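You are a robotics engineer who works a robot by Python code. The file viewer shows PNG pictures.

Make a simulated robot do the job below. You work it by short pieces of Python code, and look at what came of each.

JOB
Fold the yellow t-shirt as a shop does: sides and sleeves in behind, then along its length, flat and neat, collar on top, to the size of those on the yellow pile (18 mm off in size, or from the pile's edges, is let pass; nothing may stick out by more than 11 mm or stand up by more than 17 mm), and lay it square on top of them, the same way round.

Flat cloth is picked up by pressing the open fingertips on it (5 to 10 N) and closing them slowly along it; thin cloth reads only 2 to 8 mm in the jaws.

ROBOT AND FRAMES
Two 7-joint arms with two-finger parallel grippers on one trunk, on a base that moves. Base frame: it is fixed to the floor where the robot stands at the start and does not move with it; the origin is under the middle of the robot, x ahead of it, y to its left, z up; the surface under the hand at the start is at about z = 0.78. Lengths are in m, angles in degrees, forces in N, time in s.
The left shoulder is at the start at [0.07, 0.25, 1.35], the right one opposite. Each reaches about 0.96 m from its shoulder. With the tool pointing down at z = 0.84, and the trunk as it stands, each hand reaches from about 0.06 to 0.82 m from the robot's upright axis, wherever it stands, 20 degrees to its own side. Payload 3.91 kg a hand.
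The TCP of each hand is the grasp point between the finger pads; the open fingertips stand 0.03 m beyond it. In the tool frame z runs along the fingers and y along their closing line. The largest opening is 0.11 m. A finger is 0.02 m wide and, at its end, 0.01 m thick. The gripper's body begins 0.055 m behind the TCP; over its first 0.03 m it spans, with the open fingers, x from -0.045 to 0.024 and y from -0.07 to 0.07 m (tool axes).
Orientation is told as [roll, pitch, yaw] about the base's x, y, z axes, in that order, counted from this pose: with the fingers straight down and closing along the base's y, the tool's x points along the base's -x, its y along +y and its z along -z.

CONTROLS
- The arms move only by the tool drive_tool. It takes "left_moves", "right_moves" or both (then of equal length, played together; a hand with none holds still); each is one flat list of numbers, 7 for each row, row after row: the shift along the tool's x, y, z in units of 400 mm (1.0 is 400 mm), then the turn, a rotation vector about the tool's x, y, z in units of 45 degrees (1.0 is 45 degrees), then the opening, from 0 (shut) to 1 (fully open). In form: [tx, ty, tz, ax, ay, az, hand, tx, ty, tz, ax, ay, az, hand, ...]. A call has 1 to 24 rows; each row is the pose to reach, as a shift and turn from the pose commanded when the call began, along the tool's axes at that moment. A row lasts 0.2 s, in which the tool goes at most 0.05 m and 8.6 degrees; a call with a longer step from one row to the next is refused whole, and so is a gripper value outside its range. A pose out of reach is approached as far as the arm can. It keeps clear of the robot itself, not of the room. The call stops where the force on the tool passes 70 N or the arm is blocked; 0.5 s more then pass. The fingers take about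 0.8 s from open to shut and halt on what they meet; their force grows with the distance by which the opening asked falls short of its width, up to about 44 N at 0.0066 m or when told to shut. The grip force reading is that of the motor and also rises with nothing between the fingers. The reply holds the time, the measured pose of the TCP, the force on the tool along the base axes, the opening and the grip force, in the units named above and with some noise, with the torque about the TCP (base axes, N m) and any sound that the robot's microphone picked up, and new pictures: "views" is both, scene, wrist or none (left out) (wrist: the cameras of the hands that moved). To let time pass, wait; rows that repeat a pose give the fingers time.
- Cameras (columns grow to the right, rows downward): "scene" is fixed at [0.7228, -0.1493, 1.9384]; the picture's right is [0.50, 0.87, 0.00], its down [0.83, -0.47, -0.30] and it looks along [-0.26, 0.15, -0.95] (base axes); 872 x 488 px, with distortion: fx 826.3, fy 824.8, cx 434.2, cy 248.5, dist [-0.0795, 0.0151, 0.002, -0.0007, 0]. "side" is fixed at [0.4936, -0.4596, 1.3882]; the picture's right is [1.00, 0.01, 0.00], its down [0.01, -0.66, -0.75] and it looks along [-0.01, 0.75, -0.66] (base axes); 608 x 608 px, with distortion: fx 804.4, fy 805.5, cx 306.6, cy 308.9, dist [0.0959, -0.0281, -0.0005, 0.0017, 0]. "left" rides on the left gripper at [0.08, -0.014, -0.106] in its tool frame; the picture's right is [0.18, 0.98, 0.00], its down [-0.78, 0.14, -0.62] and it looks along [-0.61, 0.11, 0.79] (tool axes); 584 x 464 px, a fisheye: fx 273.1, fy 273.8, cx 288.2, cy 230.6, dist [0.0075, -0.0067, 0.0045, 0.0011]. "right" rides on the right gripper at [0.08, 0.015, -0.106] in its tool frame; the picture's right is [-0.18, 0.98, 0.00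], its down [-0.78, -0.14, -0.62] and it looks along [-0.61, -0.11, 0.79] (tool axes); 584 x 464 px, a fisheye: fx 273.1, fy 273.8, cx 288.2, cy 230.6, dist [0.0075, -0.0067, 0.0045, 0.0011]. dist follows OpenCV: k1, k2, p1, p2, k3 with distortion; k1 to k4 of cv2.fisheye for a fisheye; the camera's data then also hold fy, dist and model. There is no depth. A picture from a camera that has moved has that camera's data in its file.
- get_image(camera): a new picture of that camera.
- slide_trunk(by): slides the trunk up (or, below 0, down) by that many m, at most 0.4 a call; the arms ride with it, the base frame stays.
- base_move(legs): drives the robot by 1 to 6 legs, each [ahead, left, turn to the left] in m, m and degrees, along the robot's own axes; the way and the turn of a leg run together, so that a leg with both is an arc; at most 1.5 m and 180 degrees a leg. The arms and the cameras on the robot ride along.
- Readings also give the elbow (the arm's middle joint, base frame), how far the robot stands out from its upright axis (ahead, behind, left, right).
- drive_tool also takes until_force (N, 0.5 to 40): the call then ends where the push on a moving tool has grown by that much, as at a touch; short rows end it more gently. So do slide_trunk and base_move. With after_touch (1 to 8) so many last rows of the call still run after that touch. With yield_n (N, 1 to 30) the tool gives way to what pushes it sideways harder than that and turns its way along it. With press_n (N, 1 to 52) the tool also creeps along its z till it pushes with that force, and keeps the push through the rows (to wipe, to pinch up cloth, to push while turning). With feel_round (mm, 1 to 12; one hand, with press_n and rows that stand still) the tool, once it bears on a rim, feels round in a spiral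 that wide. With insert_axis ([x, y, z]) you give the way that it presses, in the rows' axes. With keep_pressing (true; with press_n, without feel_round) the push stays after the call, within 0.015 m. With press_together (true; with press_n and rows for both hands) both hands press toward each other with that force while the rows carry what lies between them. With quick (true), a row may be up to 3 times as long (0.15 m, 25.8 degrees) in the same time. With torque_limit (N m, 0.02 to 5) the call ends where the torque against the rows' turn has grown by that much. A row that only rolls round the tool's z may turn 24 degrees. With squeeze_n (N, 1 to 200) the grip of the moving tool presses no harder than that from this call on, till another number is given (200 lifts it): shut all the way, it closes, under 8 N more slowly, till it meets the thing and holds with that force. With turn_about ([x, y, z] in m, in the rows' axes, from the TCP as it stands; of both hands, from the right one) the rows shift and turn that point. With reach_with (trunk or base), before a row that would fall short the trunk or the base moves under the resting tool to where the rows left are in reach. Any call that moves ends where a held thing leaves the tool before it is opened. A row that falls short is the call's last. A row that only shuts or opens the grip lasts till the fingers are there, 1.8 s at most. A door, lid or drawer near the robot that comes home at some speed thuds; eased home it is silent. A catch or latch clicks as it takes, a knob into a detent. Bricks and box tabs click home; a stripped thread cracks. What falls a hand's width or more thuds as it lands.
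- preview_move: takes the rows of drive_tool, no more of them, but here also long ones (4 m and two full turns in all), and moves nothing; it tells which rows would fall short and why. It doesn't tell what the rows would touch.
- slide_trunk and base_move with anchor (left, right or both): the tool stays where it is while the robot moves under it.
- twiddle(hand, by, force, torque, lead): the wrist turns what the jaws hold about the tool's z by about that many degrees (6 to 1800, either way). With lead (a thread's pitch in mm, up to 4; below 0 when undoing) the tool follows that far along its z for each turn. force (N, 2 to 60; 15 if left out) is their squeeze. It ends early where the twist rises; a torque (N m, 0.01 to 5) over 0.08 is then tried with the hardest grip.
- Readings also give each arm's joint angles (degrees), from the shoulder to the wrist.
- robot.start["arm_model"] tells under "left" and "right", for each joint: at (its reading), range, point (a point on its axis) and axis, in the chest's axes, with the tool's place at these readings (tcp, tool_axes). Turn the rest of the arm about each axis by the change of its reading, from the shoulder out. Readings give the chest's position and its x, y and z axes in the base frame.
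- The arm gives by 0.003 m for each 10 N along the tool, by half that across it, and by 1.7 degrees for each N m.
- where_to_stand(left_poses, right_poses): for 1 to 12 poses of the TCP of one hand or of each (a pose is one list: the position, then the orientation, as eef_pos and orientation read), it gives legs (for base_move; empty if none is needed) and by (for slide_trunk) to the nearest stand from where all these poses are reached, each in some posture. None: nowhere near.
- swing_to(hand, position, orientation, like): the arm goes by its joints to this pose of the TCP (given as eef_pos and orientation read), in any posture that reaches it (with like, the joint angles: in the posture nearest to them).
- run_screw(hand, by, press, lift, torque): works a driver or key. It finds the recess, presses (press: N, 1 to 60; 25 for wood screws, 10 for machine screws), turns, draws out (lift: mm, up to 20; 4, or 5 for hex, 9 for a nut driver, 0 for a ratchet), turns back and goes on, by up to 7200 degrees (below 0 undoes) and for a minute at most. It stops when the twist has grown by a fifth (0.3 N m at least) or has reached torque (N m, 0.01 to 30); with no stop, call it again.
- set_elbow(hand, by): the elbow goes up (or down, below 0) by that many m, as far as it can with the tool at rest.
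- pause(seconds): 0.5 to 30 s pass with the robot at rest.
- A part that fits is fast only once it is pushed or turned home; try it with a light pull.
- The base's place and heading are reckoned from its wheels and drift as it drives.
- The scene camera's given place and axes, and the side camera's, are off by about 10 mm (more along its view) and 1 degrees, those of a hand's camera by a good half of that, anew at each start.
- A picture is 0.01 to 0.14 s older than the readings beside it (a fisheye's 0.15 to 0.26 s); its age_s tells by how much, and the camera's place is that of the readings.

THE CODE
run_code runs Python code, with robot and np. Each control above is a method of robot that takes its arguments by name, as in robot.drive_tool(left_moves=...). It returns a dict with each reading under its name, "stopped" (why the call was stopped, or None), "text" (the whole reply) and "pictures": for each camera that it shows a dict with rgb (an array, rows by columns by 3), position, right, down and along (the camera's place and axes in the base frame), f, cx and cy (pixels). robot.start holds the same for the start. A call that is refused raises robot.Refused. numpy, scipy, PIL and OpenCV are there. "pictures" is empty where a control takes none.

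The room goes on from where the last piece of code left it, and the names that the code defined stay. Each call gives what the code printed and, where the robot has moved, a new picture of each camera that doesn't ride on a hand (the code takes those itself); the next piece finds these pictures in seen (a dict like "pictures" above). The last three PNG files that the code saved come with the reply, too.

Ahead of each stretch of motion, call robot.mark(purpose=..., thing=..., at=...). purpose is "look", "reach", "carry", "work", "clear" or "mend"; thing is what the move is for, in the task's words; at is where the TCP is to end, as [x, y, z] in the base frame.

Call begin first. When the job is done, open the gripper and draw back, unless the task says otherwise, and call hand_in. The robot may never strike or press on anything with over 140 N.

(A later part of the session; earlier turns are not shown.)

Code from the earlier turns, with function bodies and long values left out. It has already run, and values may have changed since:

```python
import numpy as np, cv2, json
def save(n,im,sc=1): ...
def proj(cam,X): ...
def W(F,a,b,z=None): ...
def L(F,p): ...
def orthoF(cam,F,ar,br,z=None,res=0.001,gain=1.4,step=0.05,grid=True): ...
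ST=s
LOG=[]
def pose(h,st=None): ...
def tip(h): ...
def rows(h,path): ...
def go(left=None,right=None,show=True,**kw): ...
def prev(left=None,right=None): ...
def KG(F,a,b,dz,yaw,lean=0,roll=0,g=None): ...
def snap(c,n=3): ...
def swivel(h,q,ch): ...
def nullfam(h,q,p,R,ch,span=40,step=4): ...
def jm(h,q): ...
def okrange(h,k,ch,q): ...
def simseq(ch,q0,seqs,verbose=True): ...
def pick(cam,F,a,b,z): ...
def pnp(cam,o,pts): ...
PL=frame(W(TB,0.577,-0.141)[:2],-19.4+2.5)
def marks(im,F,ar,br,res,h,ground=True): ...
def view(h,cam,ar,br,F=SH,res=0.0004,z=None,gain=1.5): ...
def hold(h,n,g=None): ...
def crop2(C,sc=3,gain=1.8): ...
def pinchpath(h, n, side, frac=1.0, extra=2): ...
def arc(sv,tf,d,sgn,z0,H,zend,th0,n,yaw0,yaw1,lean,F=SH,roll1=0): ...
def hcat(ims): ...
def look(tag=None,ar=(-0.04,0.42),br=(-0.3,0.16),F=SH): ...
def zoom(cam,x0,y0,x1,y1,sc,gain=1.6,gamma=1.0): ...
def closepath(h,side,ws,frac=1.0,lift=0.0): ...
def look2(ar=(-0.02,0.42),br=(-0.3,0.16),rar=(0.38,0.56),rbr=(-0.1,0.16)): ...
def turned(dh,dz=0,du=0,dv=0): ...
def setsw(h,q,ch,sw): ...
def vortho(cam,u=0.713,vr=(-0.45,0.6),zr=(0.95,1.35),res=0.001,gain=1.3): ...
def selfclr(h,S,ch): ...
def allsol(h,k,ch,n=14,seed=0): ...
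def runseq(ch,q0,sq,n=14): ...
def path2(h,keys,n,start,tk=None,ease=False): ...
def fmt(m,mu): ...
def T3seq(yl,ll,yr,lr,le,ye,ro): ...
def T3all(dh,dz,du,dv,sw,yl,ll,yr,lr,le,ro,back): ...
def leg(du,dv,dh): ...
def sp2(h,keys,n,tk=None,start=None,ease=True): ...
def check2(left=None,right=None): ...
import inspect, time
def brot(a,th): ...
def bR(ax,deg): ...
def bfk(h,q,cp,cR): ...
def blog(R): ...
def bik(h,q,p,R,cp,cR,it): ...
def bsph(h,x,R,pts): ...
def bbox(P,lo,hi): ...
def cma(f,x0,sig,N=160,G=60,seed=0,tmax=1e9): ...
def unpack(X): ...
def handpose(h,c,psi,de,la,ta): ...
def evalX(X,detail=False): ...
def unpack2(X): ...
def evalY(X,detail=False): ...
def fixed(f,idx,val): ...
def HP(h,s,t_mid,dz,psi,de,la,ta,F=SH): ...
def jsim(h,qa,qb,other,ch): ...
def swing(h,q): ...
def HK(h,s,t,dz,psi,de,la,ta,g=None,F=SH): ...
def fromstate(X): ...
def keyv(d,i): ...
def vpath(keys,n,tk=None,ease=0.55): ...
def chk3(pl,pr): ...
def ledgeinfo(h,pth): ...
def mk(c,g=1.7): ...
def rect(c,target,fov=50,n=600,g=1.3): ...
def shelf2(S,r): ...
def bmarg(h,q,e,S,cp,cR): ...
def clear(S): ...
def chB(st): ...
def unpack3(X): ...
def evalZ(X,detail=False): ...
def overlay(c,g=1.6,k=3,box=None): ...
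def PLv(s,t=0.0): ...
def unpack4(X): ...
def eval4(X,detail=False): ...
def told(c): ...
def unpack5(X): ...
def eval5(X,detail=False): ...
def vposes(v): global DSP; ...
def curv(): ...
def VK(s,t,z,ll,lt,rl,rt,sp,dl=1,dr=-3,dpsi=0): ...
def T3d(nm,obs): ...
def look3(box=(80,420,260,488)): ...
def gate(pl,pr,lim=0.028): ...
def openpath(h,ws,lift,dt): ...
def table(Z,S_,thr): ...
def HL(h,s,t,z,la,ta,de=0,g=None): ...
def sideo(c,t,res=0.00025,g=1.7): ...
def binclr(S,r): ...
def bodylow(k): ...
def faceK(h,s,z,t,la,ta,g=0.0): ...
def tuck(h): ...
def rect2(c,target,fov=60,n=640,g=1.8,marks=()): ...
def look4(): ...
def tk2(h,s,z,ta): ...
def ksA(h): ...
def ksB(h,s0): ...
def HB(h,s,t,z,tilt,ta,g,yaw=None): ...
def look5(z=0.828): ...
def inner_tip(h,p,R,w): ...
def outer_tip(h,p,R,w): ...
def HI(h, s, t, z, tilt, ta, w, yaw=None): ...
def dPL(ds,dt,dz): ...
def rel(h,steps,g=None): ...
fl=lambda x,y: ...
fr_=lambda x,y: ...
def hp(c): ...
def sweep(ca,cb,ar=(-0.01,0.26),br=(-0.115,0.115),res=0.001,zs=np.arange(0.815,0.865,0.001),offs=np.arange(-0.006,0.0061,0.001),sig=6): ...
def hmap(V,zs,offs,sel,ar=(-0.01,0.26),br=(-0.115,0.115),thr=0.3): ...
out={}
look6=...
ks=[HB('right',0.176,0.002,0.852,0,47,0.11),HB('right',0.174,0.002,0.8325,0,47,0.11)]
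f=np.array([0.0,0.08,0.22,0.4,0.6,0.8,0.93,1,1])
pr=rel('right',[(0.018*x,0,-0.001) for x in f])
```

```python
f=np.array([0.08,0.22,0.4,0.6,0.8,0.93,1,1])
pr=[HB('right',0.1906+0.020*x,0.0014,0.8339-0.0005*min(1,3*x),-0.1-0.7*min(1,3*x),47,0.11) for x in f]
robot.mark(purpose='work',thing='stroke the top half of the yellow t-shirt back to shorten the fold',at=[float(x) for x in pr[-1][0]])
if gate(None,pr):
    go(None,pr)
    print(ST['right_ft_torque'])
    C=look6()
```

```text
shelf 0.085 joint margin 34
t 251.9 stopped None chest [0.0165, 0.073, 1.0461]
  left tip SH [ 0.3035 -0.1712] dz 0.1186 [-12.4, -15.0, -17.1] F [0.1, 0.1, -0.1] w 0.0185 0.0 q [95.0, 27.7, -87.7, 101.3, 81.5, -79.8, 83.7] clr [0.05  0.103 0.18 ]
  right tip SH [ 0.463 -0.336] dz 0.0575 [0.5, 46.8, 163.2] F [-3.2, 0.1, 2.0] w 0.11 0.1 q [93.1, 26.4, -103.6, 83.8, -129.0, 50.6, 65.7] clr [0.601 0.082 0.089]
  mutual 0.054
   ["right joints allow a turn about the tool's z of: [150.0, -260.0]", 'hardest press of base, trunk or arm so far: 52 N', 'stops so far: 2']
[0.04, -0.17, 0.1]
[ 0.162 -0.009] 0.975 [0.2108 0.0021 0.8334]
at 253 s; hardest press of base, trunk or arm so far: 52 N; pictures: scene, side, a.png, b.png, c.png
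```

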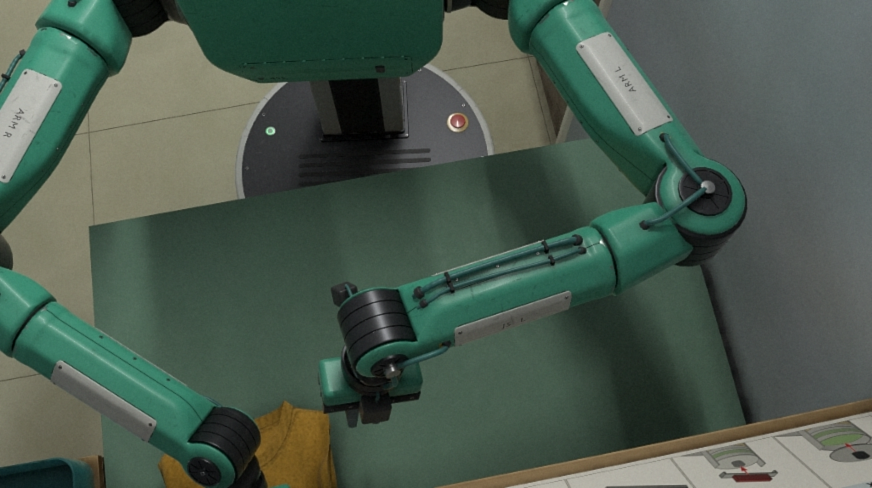

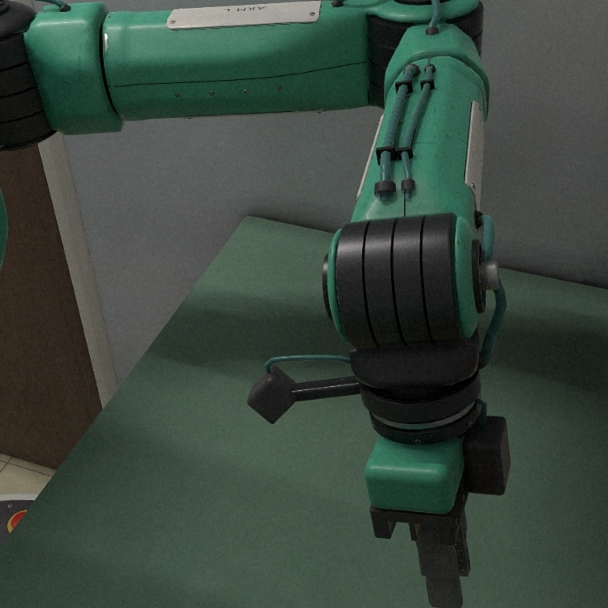

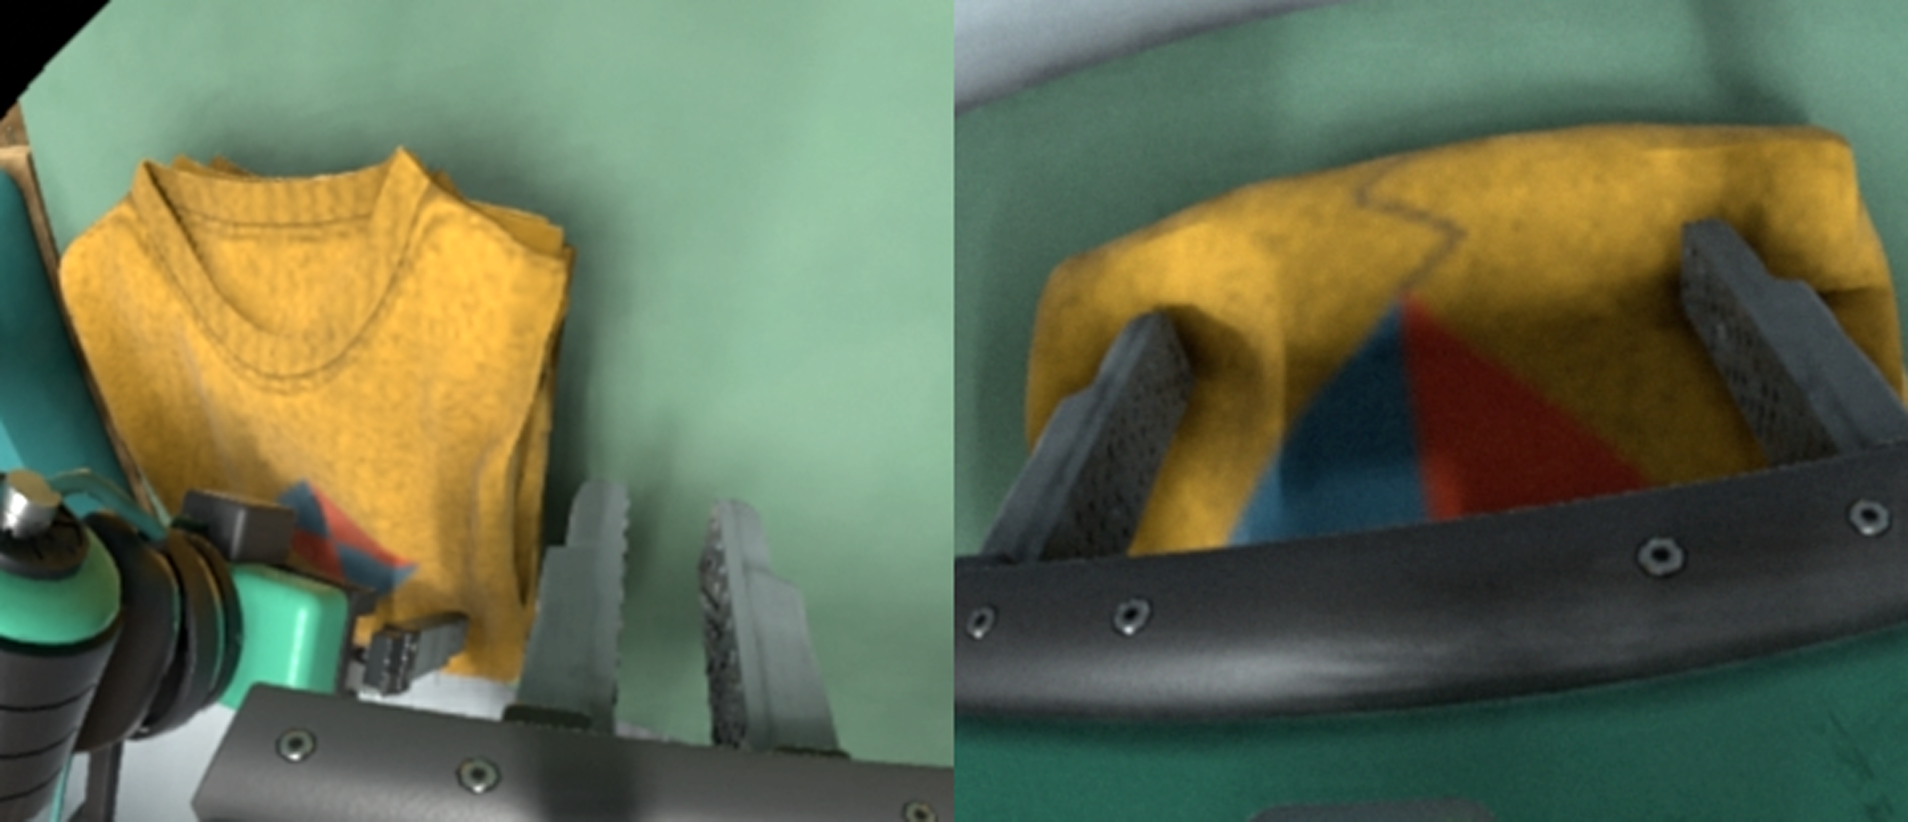

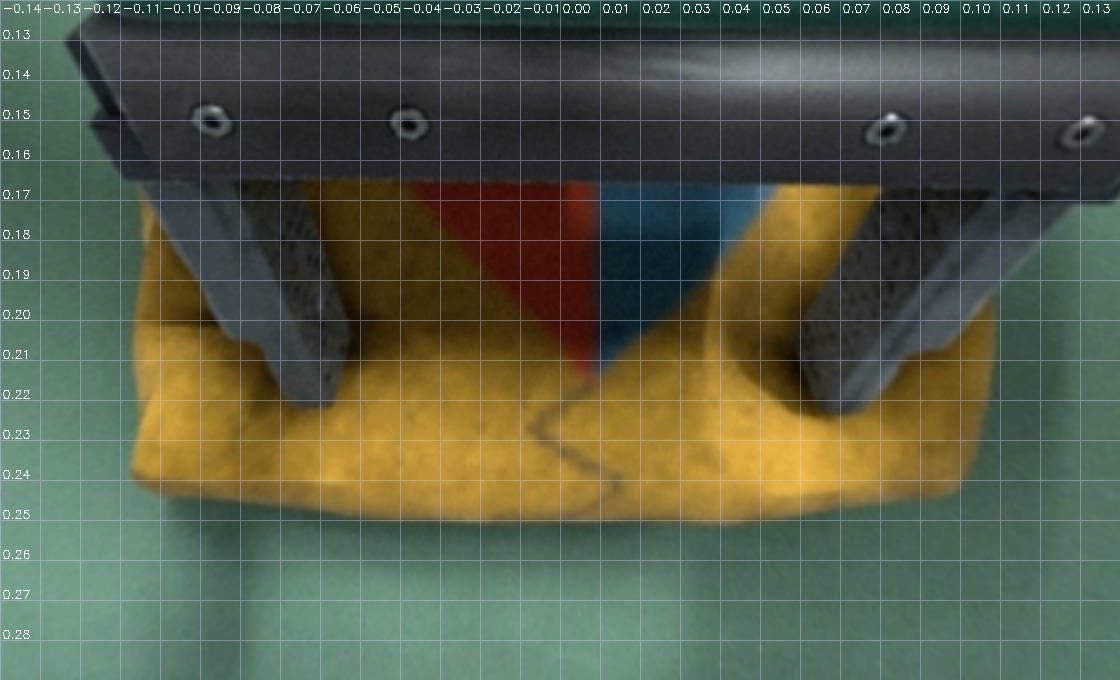

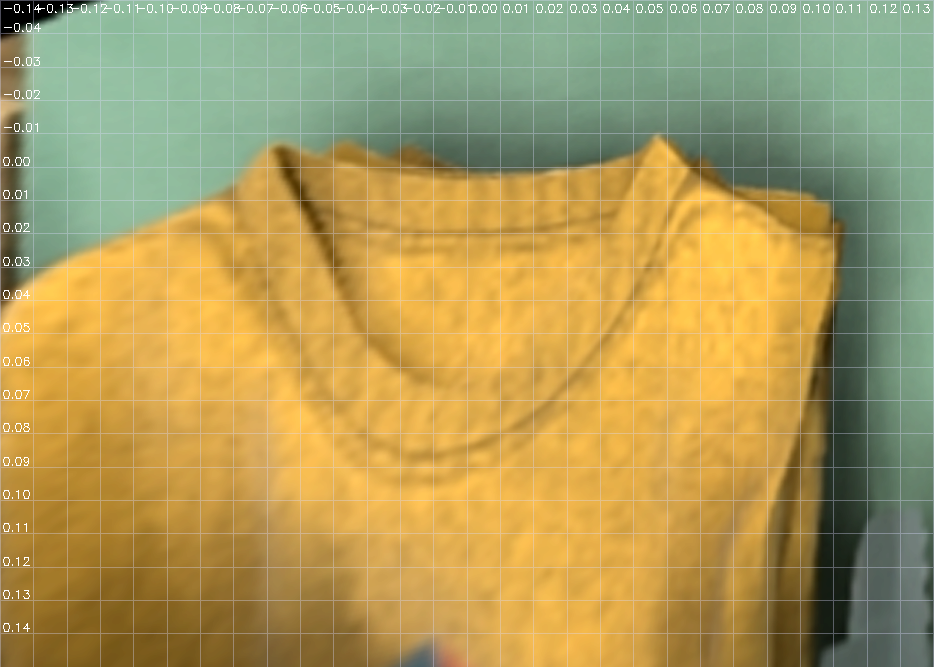

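```python
ks=[HB('right',0.207,0.002,0.846,0,47,0.11),HB('right',0.205,0.0,0.868,0,47,0.11)]
pr=sp2('right',ks,6)
if gate(None,pr):
    robot.mark(purpose='clear',thing='yellow t-shirt on the pile',at=[float(x) for x in pr[-1][0]])
    go(None,pr)
    C=look6()
    save('c.png',np.hstack([orthoF(C['left'],PL,(-0.04,0.10),(-0.14,0.14),z=0.822,res=0.0003,step=0.01,gain=1.8),orthoF(told(C['scene']),PL,(-0.04,0.10),(-0.14,0.14),z=0.822,res=0.0003,step=0.01,gain=1.9)]))
```

```text
shelf 0.051 joint margin 36
t 254.7 stopped None chest [0.0171, 0.0727, 1.0462]
  left tip SH [ 0.3039 -0.1712] dz 0.1185 [-12.4, -14.9, -17.1] F [0.3, 0.2, -0.1] w 0.0185 0.1 q [95.0, 27.8, -87.7, 101.4, 81.5, -79.8, 83.8] clr [0.049 0.102 0.18 ]
  right tip SH [ 0.4583 -0.3378] dz 0.0907 [0.2, 47.0, 163.2] F [-0.5, -0.4, -1.8] w 0.11 0.0 q [96.3, 27.6, -103.4, 85.7, -126.0, 51.7, 64.5] clr [0.605 0.049 0.121]
  mutual 0.056
   ["right joints allow a turn about the tool's z of: [150.0, -260.0]", 'hardest press of base, trunk or arm so far: 52 N', 'stops so far: 2']
[ 0.157 -0.012] 1.008 [0.2061 0.0002 0.8665]
at 255 s; hardest press of base, trunk or arm so far: 52 N; pictures: scene, side, a.png, b.png, c.png
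```

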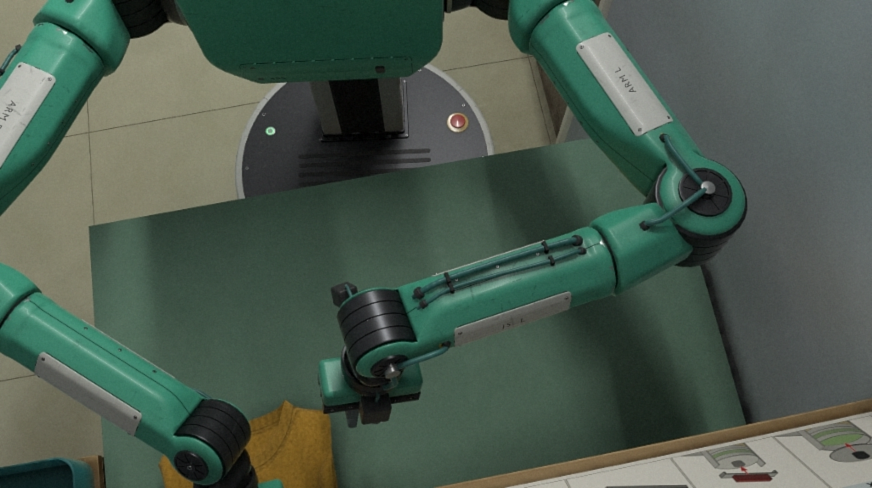

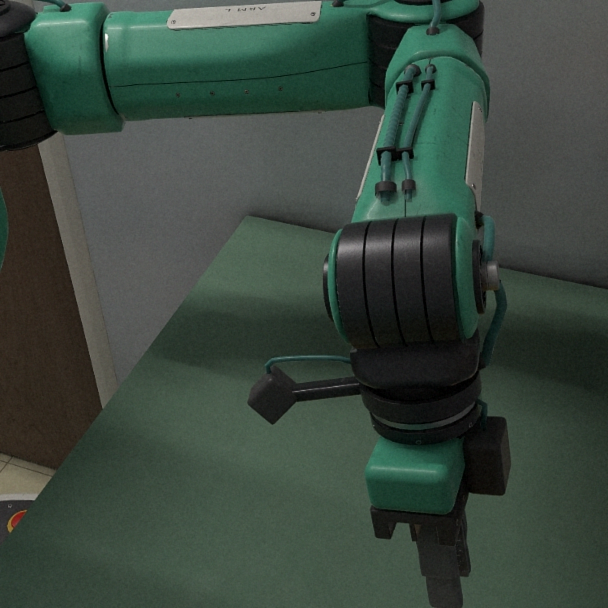

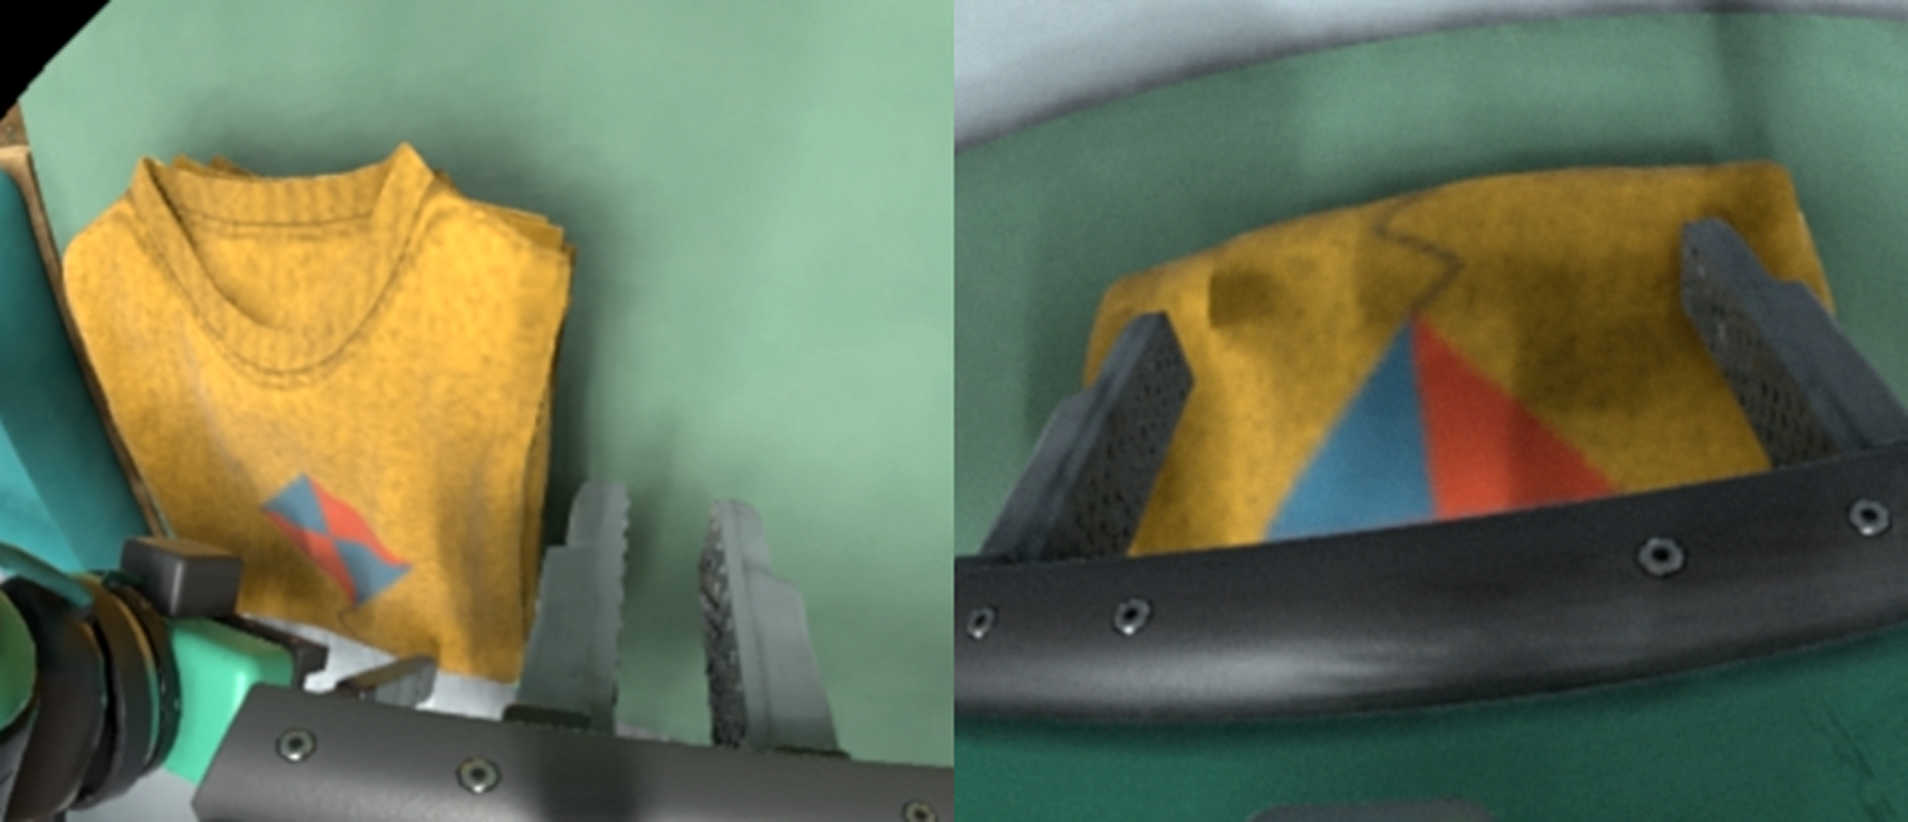

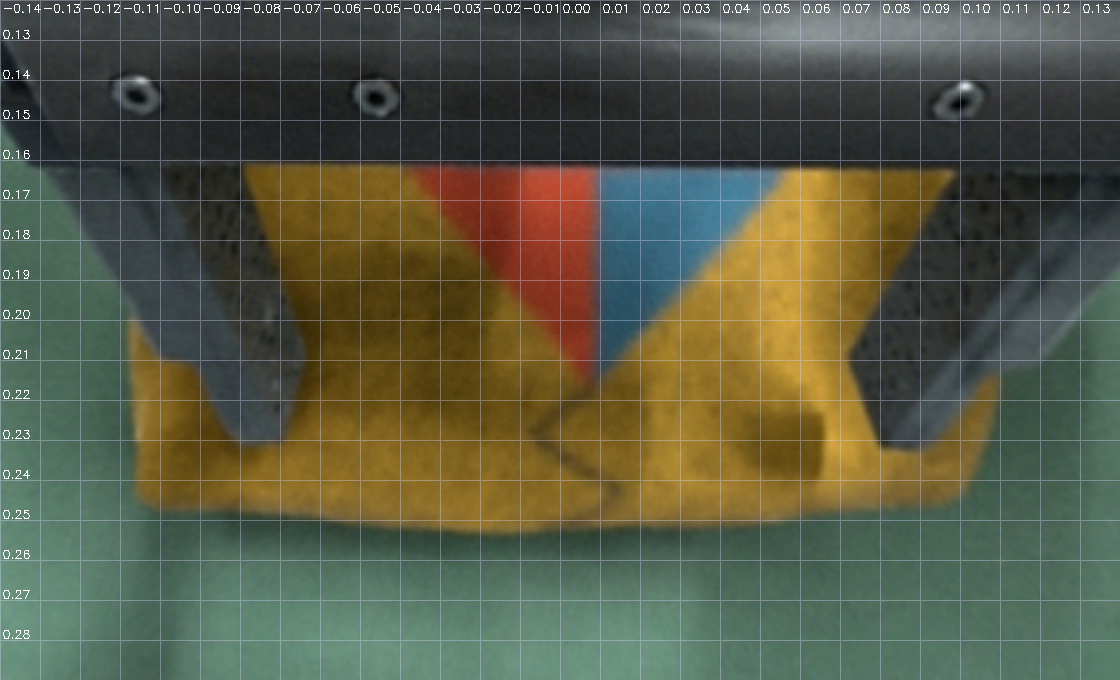

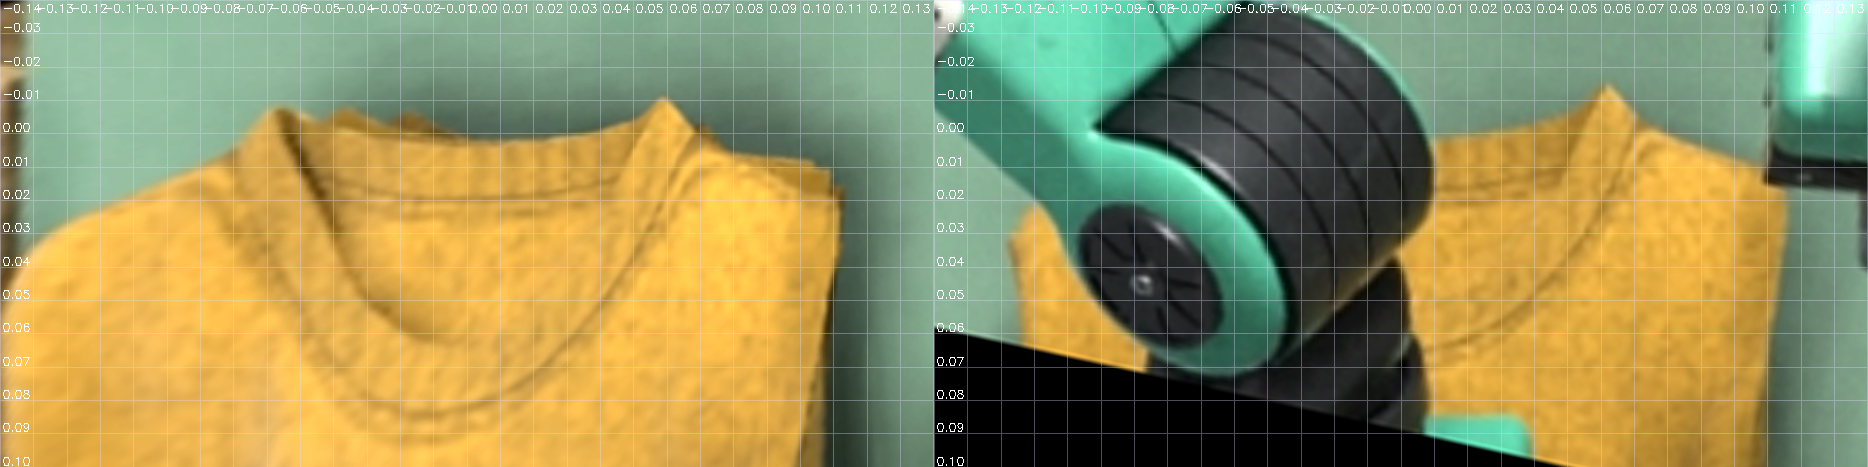

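```python
S=snap('left',12);print(np.round(L(PL,S['position']),3),S['position'][2])
save('a.png',np.clip(S['rgb'][40:160,55:270]*1.75,0,255).astype(np.uint8),8)
Sc=snap('scene',8)
save('b.png',np.clip(Sc['rgb'][385:488,145:350]*2.0,0,255).astype(np.uint8),8)
```

```text
[-0.07   0.174] 1.0089018629655857
at 255 s; hardest press of base, trunk or arm so far: 52 N; pictures: a.png, b.png
```

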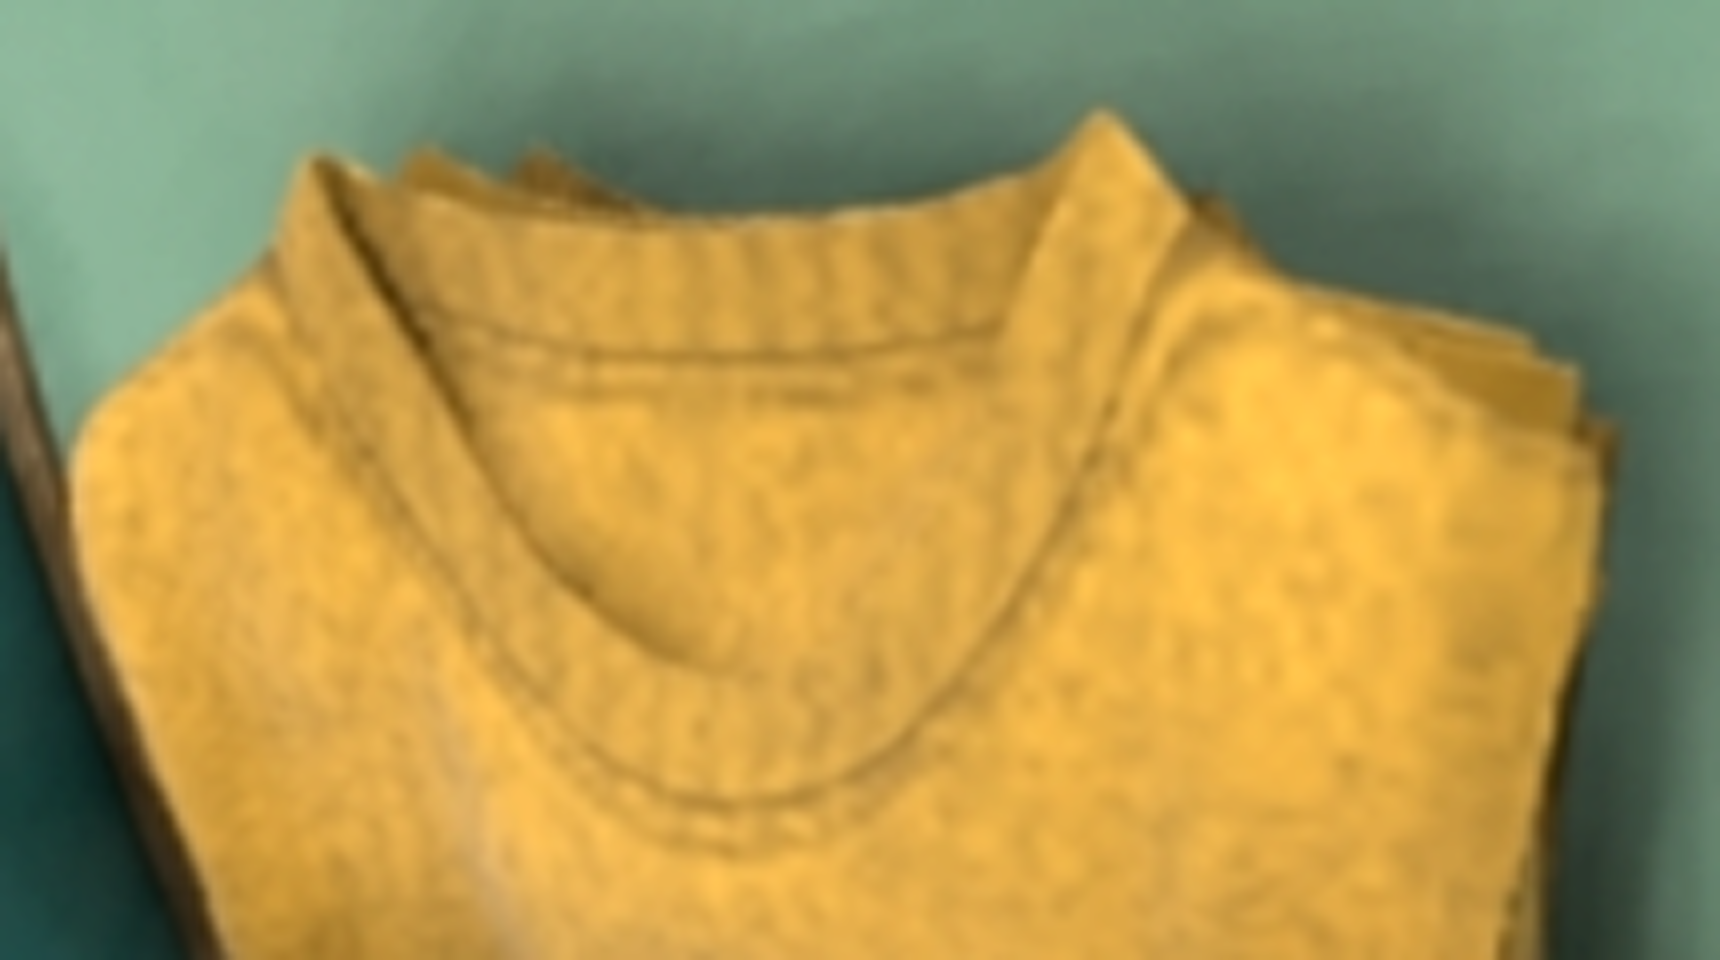

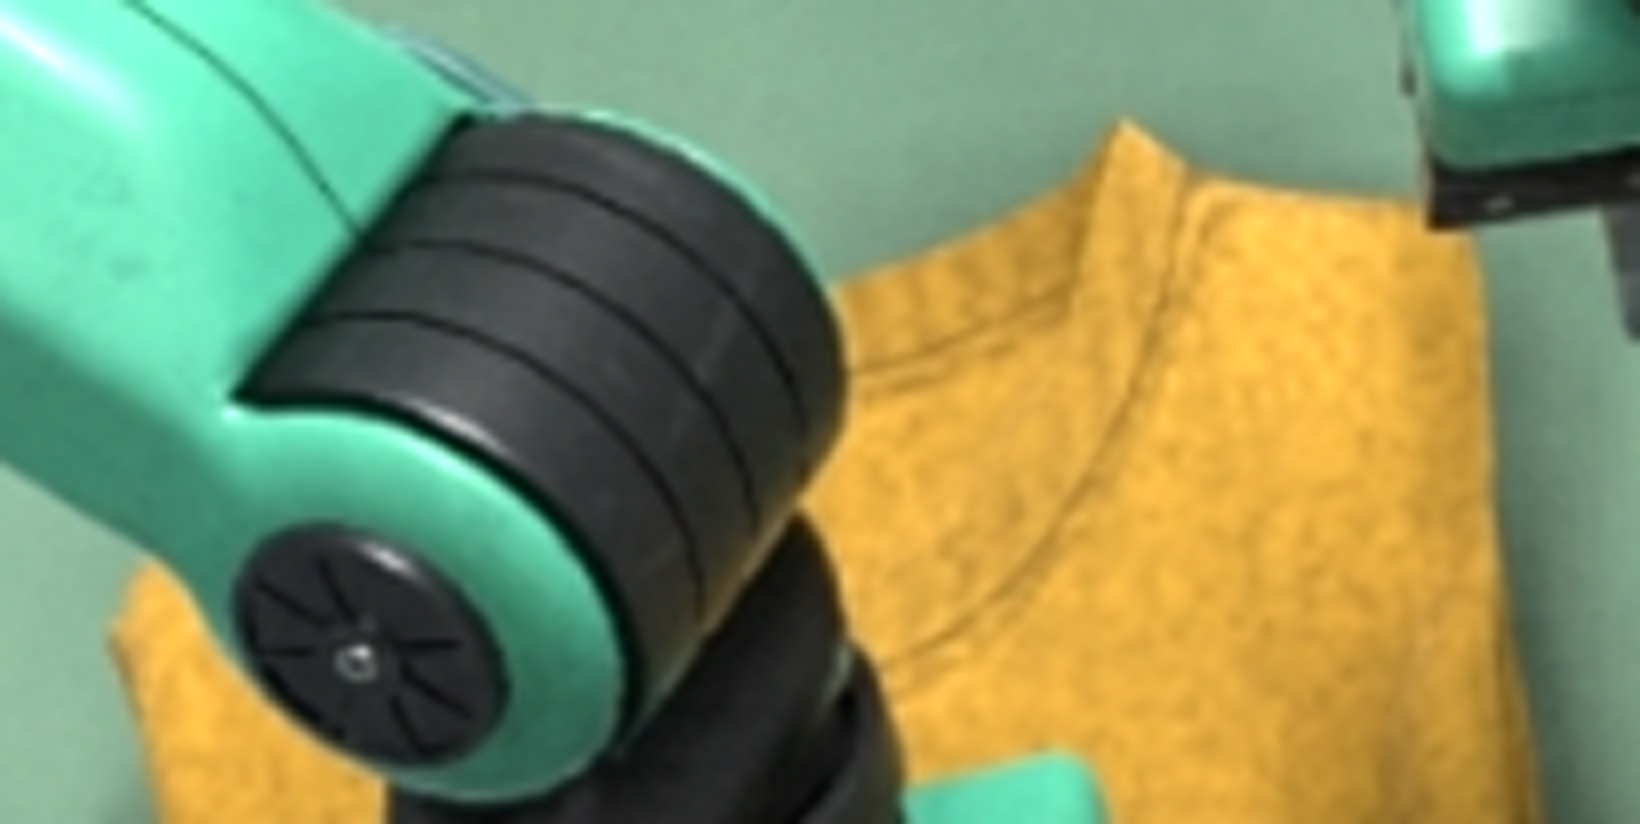

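```python
a_=lambda x,y:(55+(x+0.5)/8-0.5,40+(y+0.5)/8-0.5);b_=lambda x,y:(145+(x+0.5)/8-0.5,385+(y+0.5)/8-0.5)
St=told(Sc)
T3d('tipL',[(S,a_(1102,108)),(St,b_(1123,118))])
T3d('collarL base',[(S,a_(1192,218)),(St,b_(1190,168))])
T3d('cross',[(S,a_(1003,330)),(St,b_(1072,297))])
T3d('shoulderL',[(S,a_(1598,455)),(St,b_(1470,215))])
T3d('shoulderR',[(S,a_(72,470)),(St,b_(112,630))])
def onz(c,uv,z):
    from scipy.optimize import least_squares
    r=least_squares(lambda x:proj(c,W(PL,x[0],x[1],z)[None])[0]-np.array(uv),[0.05,0]);return np.round(r.x,4)
print('pile upper tipR',onz(S,a_(425,148),0.815),'lower',onz(S,a_(537,148),0.794),'upper cornerL',onz(S,a_(1578,368),0.803),'lower',onz(S,a_(1618,428),0.783))
for z in(0.82,0.83,0.84):print(z,'my tipR',onz(S,a_(315,152),z),'shR',onz(S,a_(72,470),z),onz(St,b_(112,630),z),'shL',onz(S,a_(1598,455),z))
```

```text
tipL [-0.014  0.063] 0.83 [[-0.1, -0.1], [0.1, 0.0]]
collarL base [-0.003  0.073] 0.83 [[-0.0, -0.0], [0.0, 0.0]]
cross [0.013 0.049] 0.826 [[0.7, 0.5], [-0.5, -0.3]]
shoulderL [0.015 0.116] 0.833 [[1.5, 0.7], [-0.9, -0.1]]
shoulderR [ 0.032 -0.114] 0.833 [[0.4, 0.4], [-0.3, -0.4]]
pile upper tipR [-0.0052 -0.0439] lower [ 0.0028 -0.0459] upper cornerL [0.0191 0.1022] lower [0.0346 0.1004]
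0.82 my tipR [-0.0075 -0.0589] shR [ 0.0391 -0.1359] [ 0.0311 -0.1176] shL [0.0207 0.1106]
0.83 my tipR [-0.0109 -0.0466] shR [ 0.0333 -0.1195] [ 0.0323 -0.1145] shL [0.0159 0.1139]
0.84 my tipR [-0.0142 -0.0342] shR [ 0.0275 -0.1031] [ 0.0335 -0.1113] shL [0.011  0.1173]
at 255 s; hardest press of base, trunk or arm so far: 52 N; pictures: none, as the robot has not moved
```

```python
for ta in(26,32,38):
    kl=[HI('left',0.155,0.086,0.866,15,ta,0.028),HI('left',0.155,0.086,0.833,15,ta,0.028),HI('left',0.19,0.086,0.838,15,ta+3,0.004)]
    kr=[HI('right',0.155,-0.086,0.868,15,ta,0.03),HI('right',0.155,-0.086,0.834,15,ta,0.03),HI('right',0.19,-0.086,0.839,15,ta+3,0.004)]
    pl=sp2('left',kl,20,tk=[0,0.55,0.8,1]);pr=sp2('right',kr,20,tk=[0,0.55,0.8,1])
    print('ta',ta,'bodylow',round(bodylow(kl[1]),3),round(bodylow(kr[1]),3));chk3(pl,pr)
    p,R,_=kl[1];c=p+R@np.array([0.08,-0.014,-0.106]);print('   left cam',np.round([*L(PL,c),c[2]],3))
save('a.png',orthoF(S,PL,(0.0,0.28),(0.04,0.14),z=0.832,res=0.0003,step=0.01,gain=1.8))
```

```text
ta 26 bodylow 0.909 0.901
left step 0.016 1.3 err 0.000 wall/ledge/table [0.057 0.028 0.106] q [ 89.  15. -92.  75.  67. -64.  73.]
right step 0.015 3.0 err 0.000 wall/ledge/table [0.615 0.022 0.038] q [ 92.  34. -97.  71. -84.  53.  20.]
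mutual 0.062
   left jm 35 el 74 self 0.084 dq 2
   right jm 40 el 70 self 0.106 dq 4
   side cam 0.279
   left cam [0.026 0.121 0.916]
ta 32 bodylow 0.902 0.892
left step 0.015 2.0 err 0.000 wall/ledge/table [0.056 0.044 0.102] q [ 89.  16. -94.  79.  59. -62.  78.]
right step 0.015 2.5 err 0.000 wall/ledge/table [0.615 0.044 0.033] q [ 92.  37. -99.  75. -89.  46.  23.]
mutual 0.061
   left jm 35 el 78 self 0.085 dq 2
   right jm 40 el 75 self 0.106 dq 4
   side cam 0.290
   left cam [0.018 0.121 0.902]
ta 38 bodylow 0.894 0.882
left step 0.015 2.7 err 0.000 wall/ledge/table [0.056 0.059 0.088] q [ 89.  17. -96.  82.  51. -61.  83.]
right step 0.015 2.0 err 0.000 wall/ledge/table [0.615 0.052 0.028] q [  92.   39. -100.   80.  -95.   39.   28.]
mutual 0.061
   left jm 36 el 81 self 0.086 dq 3
   right jm 39 el 79 self 0.106 dq 4
   side cam 0.302
   left cam [0.011 0.121 0.887]
at 255 s; hardest press of base, trunk or arm so far: 52 N; pictures: a.png
```

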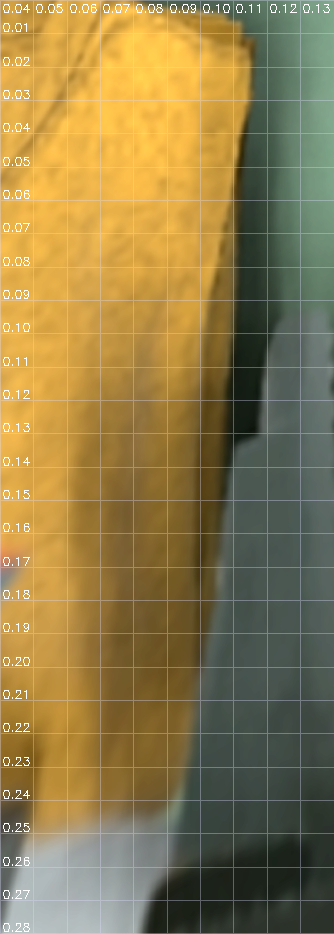

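```python
kl=[HI('left',0.145,0.090,0.870,15,30,0.026),HI('left',0.155,0.086,0.852,15,31,0.026),HI('left',0.155,0.086,0.8335,15,31,0.026)]
kr=[HI('right',0.165,-0.078,0.872,14,34,0.034),HI('right',0.155,-0.086,0.855,15,31,0.029),HI('right',0.155,-0.086,0.835,15,31,0.029)]
tk=[0,0.52,0.74,1]
pl=sp2('left',kl,17,tk=tk);pr=sp2('right',kr,17,tk=tk)
pl+=[pl[-1]];pr+=[pr[-1]]
chk3(pl,pr)
print([np.round([*L(PL,k[0]+0.03*k[1][:,2]),(k[0]+0.03*k[1][:,2])[2],k[2]],3).tolist() for k in pr])
def look7():
    time.sleep(0.6)
    C={c:snap(c,6) for c in('left','right','scene')}
    save('a.png',np.clip(np.hstack([C['left']['rgb'][60:330,110:440],C['right']['rgb'][50:320,130:460]*1.2])*1.8,0,255).astype(np.uint8),2.9)
    save('b.png',orthoF(C['right'],PL,(0.10,0.29),(-0.14,0.14),z=0.825,res=0.00025,step=0.01,gain=2.2))
    save('c.png',orthoF(told(C['scene']),PL,(-0.04,0.12),(-0.14,0.14),z=0.828,res=0.0003,step=0.01,gain=1.9))
    print([(np.round(L(PL,C[c]['position']),3).tolist(),round(float(C[c]['position'][2]),3)) for c in('left','right')],[np.round([*L(PL,tip(h)),tip(h)[2]],4).tolist() for h in('left','right')])
    return C
if gate(pl,pr,0.03):
    robot.mark(purpose='reach',thing='side edges of the top half of the yellow t-shirt',at=[float(x) for x in pl[-1][0]])
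    go(pl,pr)
    C=look7()
```

```text
left step 0.016 2.2 err 0.000 wall/ledge/table [0.057 0.052 0.103] q [ 89.  18. -94.  84.  62. -65.  80.]
right step 0.015 2.7 err 0.000 wall/ledge/table [0.617 0.041 0.035] q [ 93.  40. -99.  80. -87.  49.  24.]
mutual 0.063
   left jm 36 el 84 self 0.089 dq 2
   right jm 40 el 79 self 0.106 dq 5
   side cam 0.288
[[0.203, -0.009, 0.867, 0.105], [0.2, -0.021, 0.868, 0.099], [0.196, -0.035, 0.869, 0.092], [0.191, -0.049, 0.869, 0.083], [0.186, -0.062, 0.869, 0.074], [0.181, -0.075, 0.869, 0.064], [0.176, -0.085, 0.869, 0.053], [0.171, -0.092, 0.869, 0.042], [0.166, -0.095, 0.868, 0.034], [0.162, -0.098, 0.864, 0.032], [0.158, -0.1, 0.857, 0.03], [0.157, -0.1, 0.851, 0.029], [0.157, -0.1, 0.846, 0.029], [0.157, -0.1, 0.842, 0.029], [0.157, -0.1, 0.838, 0.029], [0.157, -0.1, 0.834, 0.029], [0.157, -0.1, 0.832, 0.029], [0.157, -0.1, 0.832, 0.029]]
shelf 0.041 joint margin 36
t 259.2 stopped None chest [0.0167, 0.072, 1.0452]
  left tip SH [ 0.4132 -0.2378] dz 0.0551 [-14.7, -30.9, -17.2] F [0.2, -0.2, 0.5] w 0.0244 0.5 q [89.3, 18.8, -93.3, 85.2, 61.4, -65.7, 80.1] clr [0.112 0.073 0.107]
  right tip SH [ 0.4054 -0.4358] dz 0.0558 [-15.0, 31.1, 163.0] F [0.0, -0.6, -0.3] w 0.0299 0.1 q [92.5, 41.0, -98.2, 81.2, -88.5, 49.4, 25.4] clr [0.658 0.063 0.038]
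  mutual 0.108
   ["left joints allow a turn about the tool's z of: [260.0, -140.0]", "right joints allow a turn about the tool's z of: [150.0, -190.0]", 'hardest press of base, trunk or arm so far: 52 N', 'stops so far: 2']
[([0.015, 0.118], 0.909), ([0.153, -0.146], 0.974)] [[0.157, 0.0982, 0.8309], [0.1572, -0.0999, 0.8316]]
at 259 s; hardest press of base, trunk or arm so far: 52 N; pictures: scene, side, a.png, b.png, c.png
```

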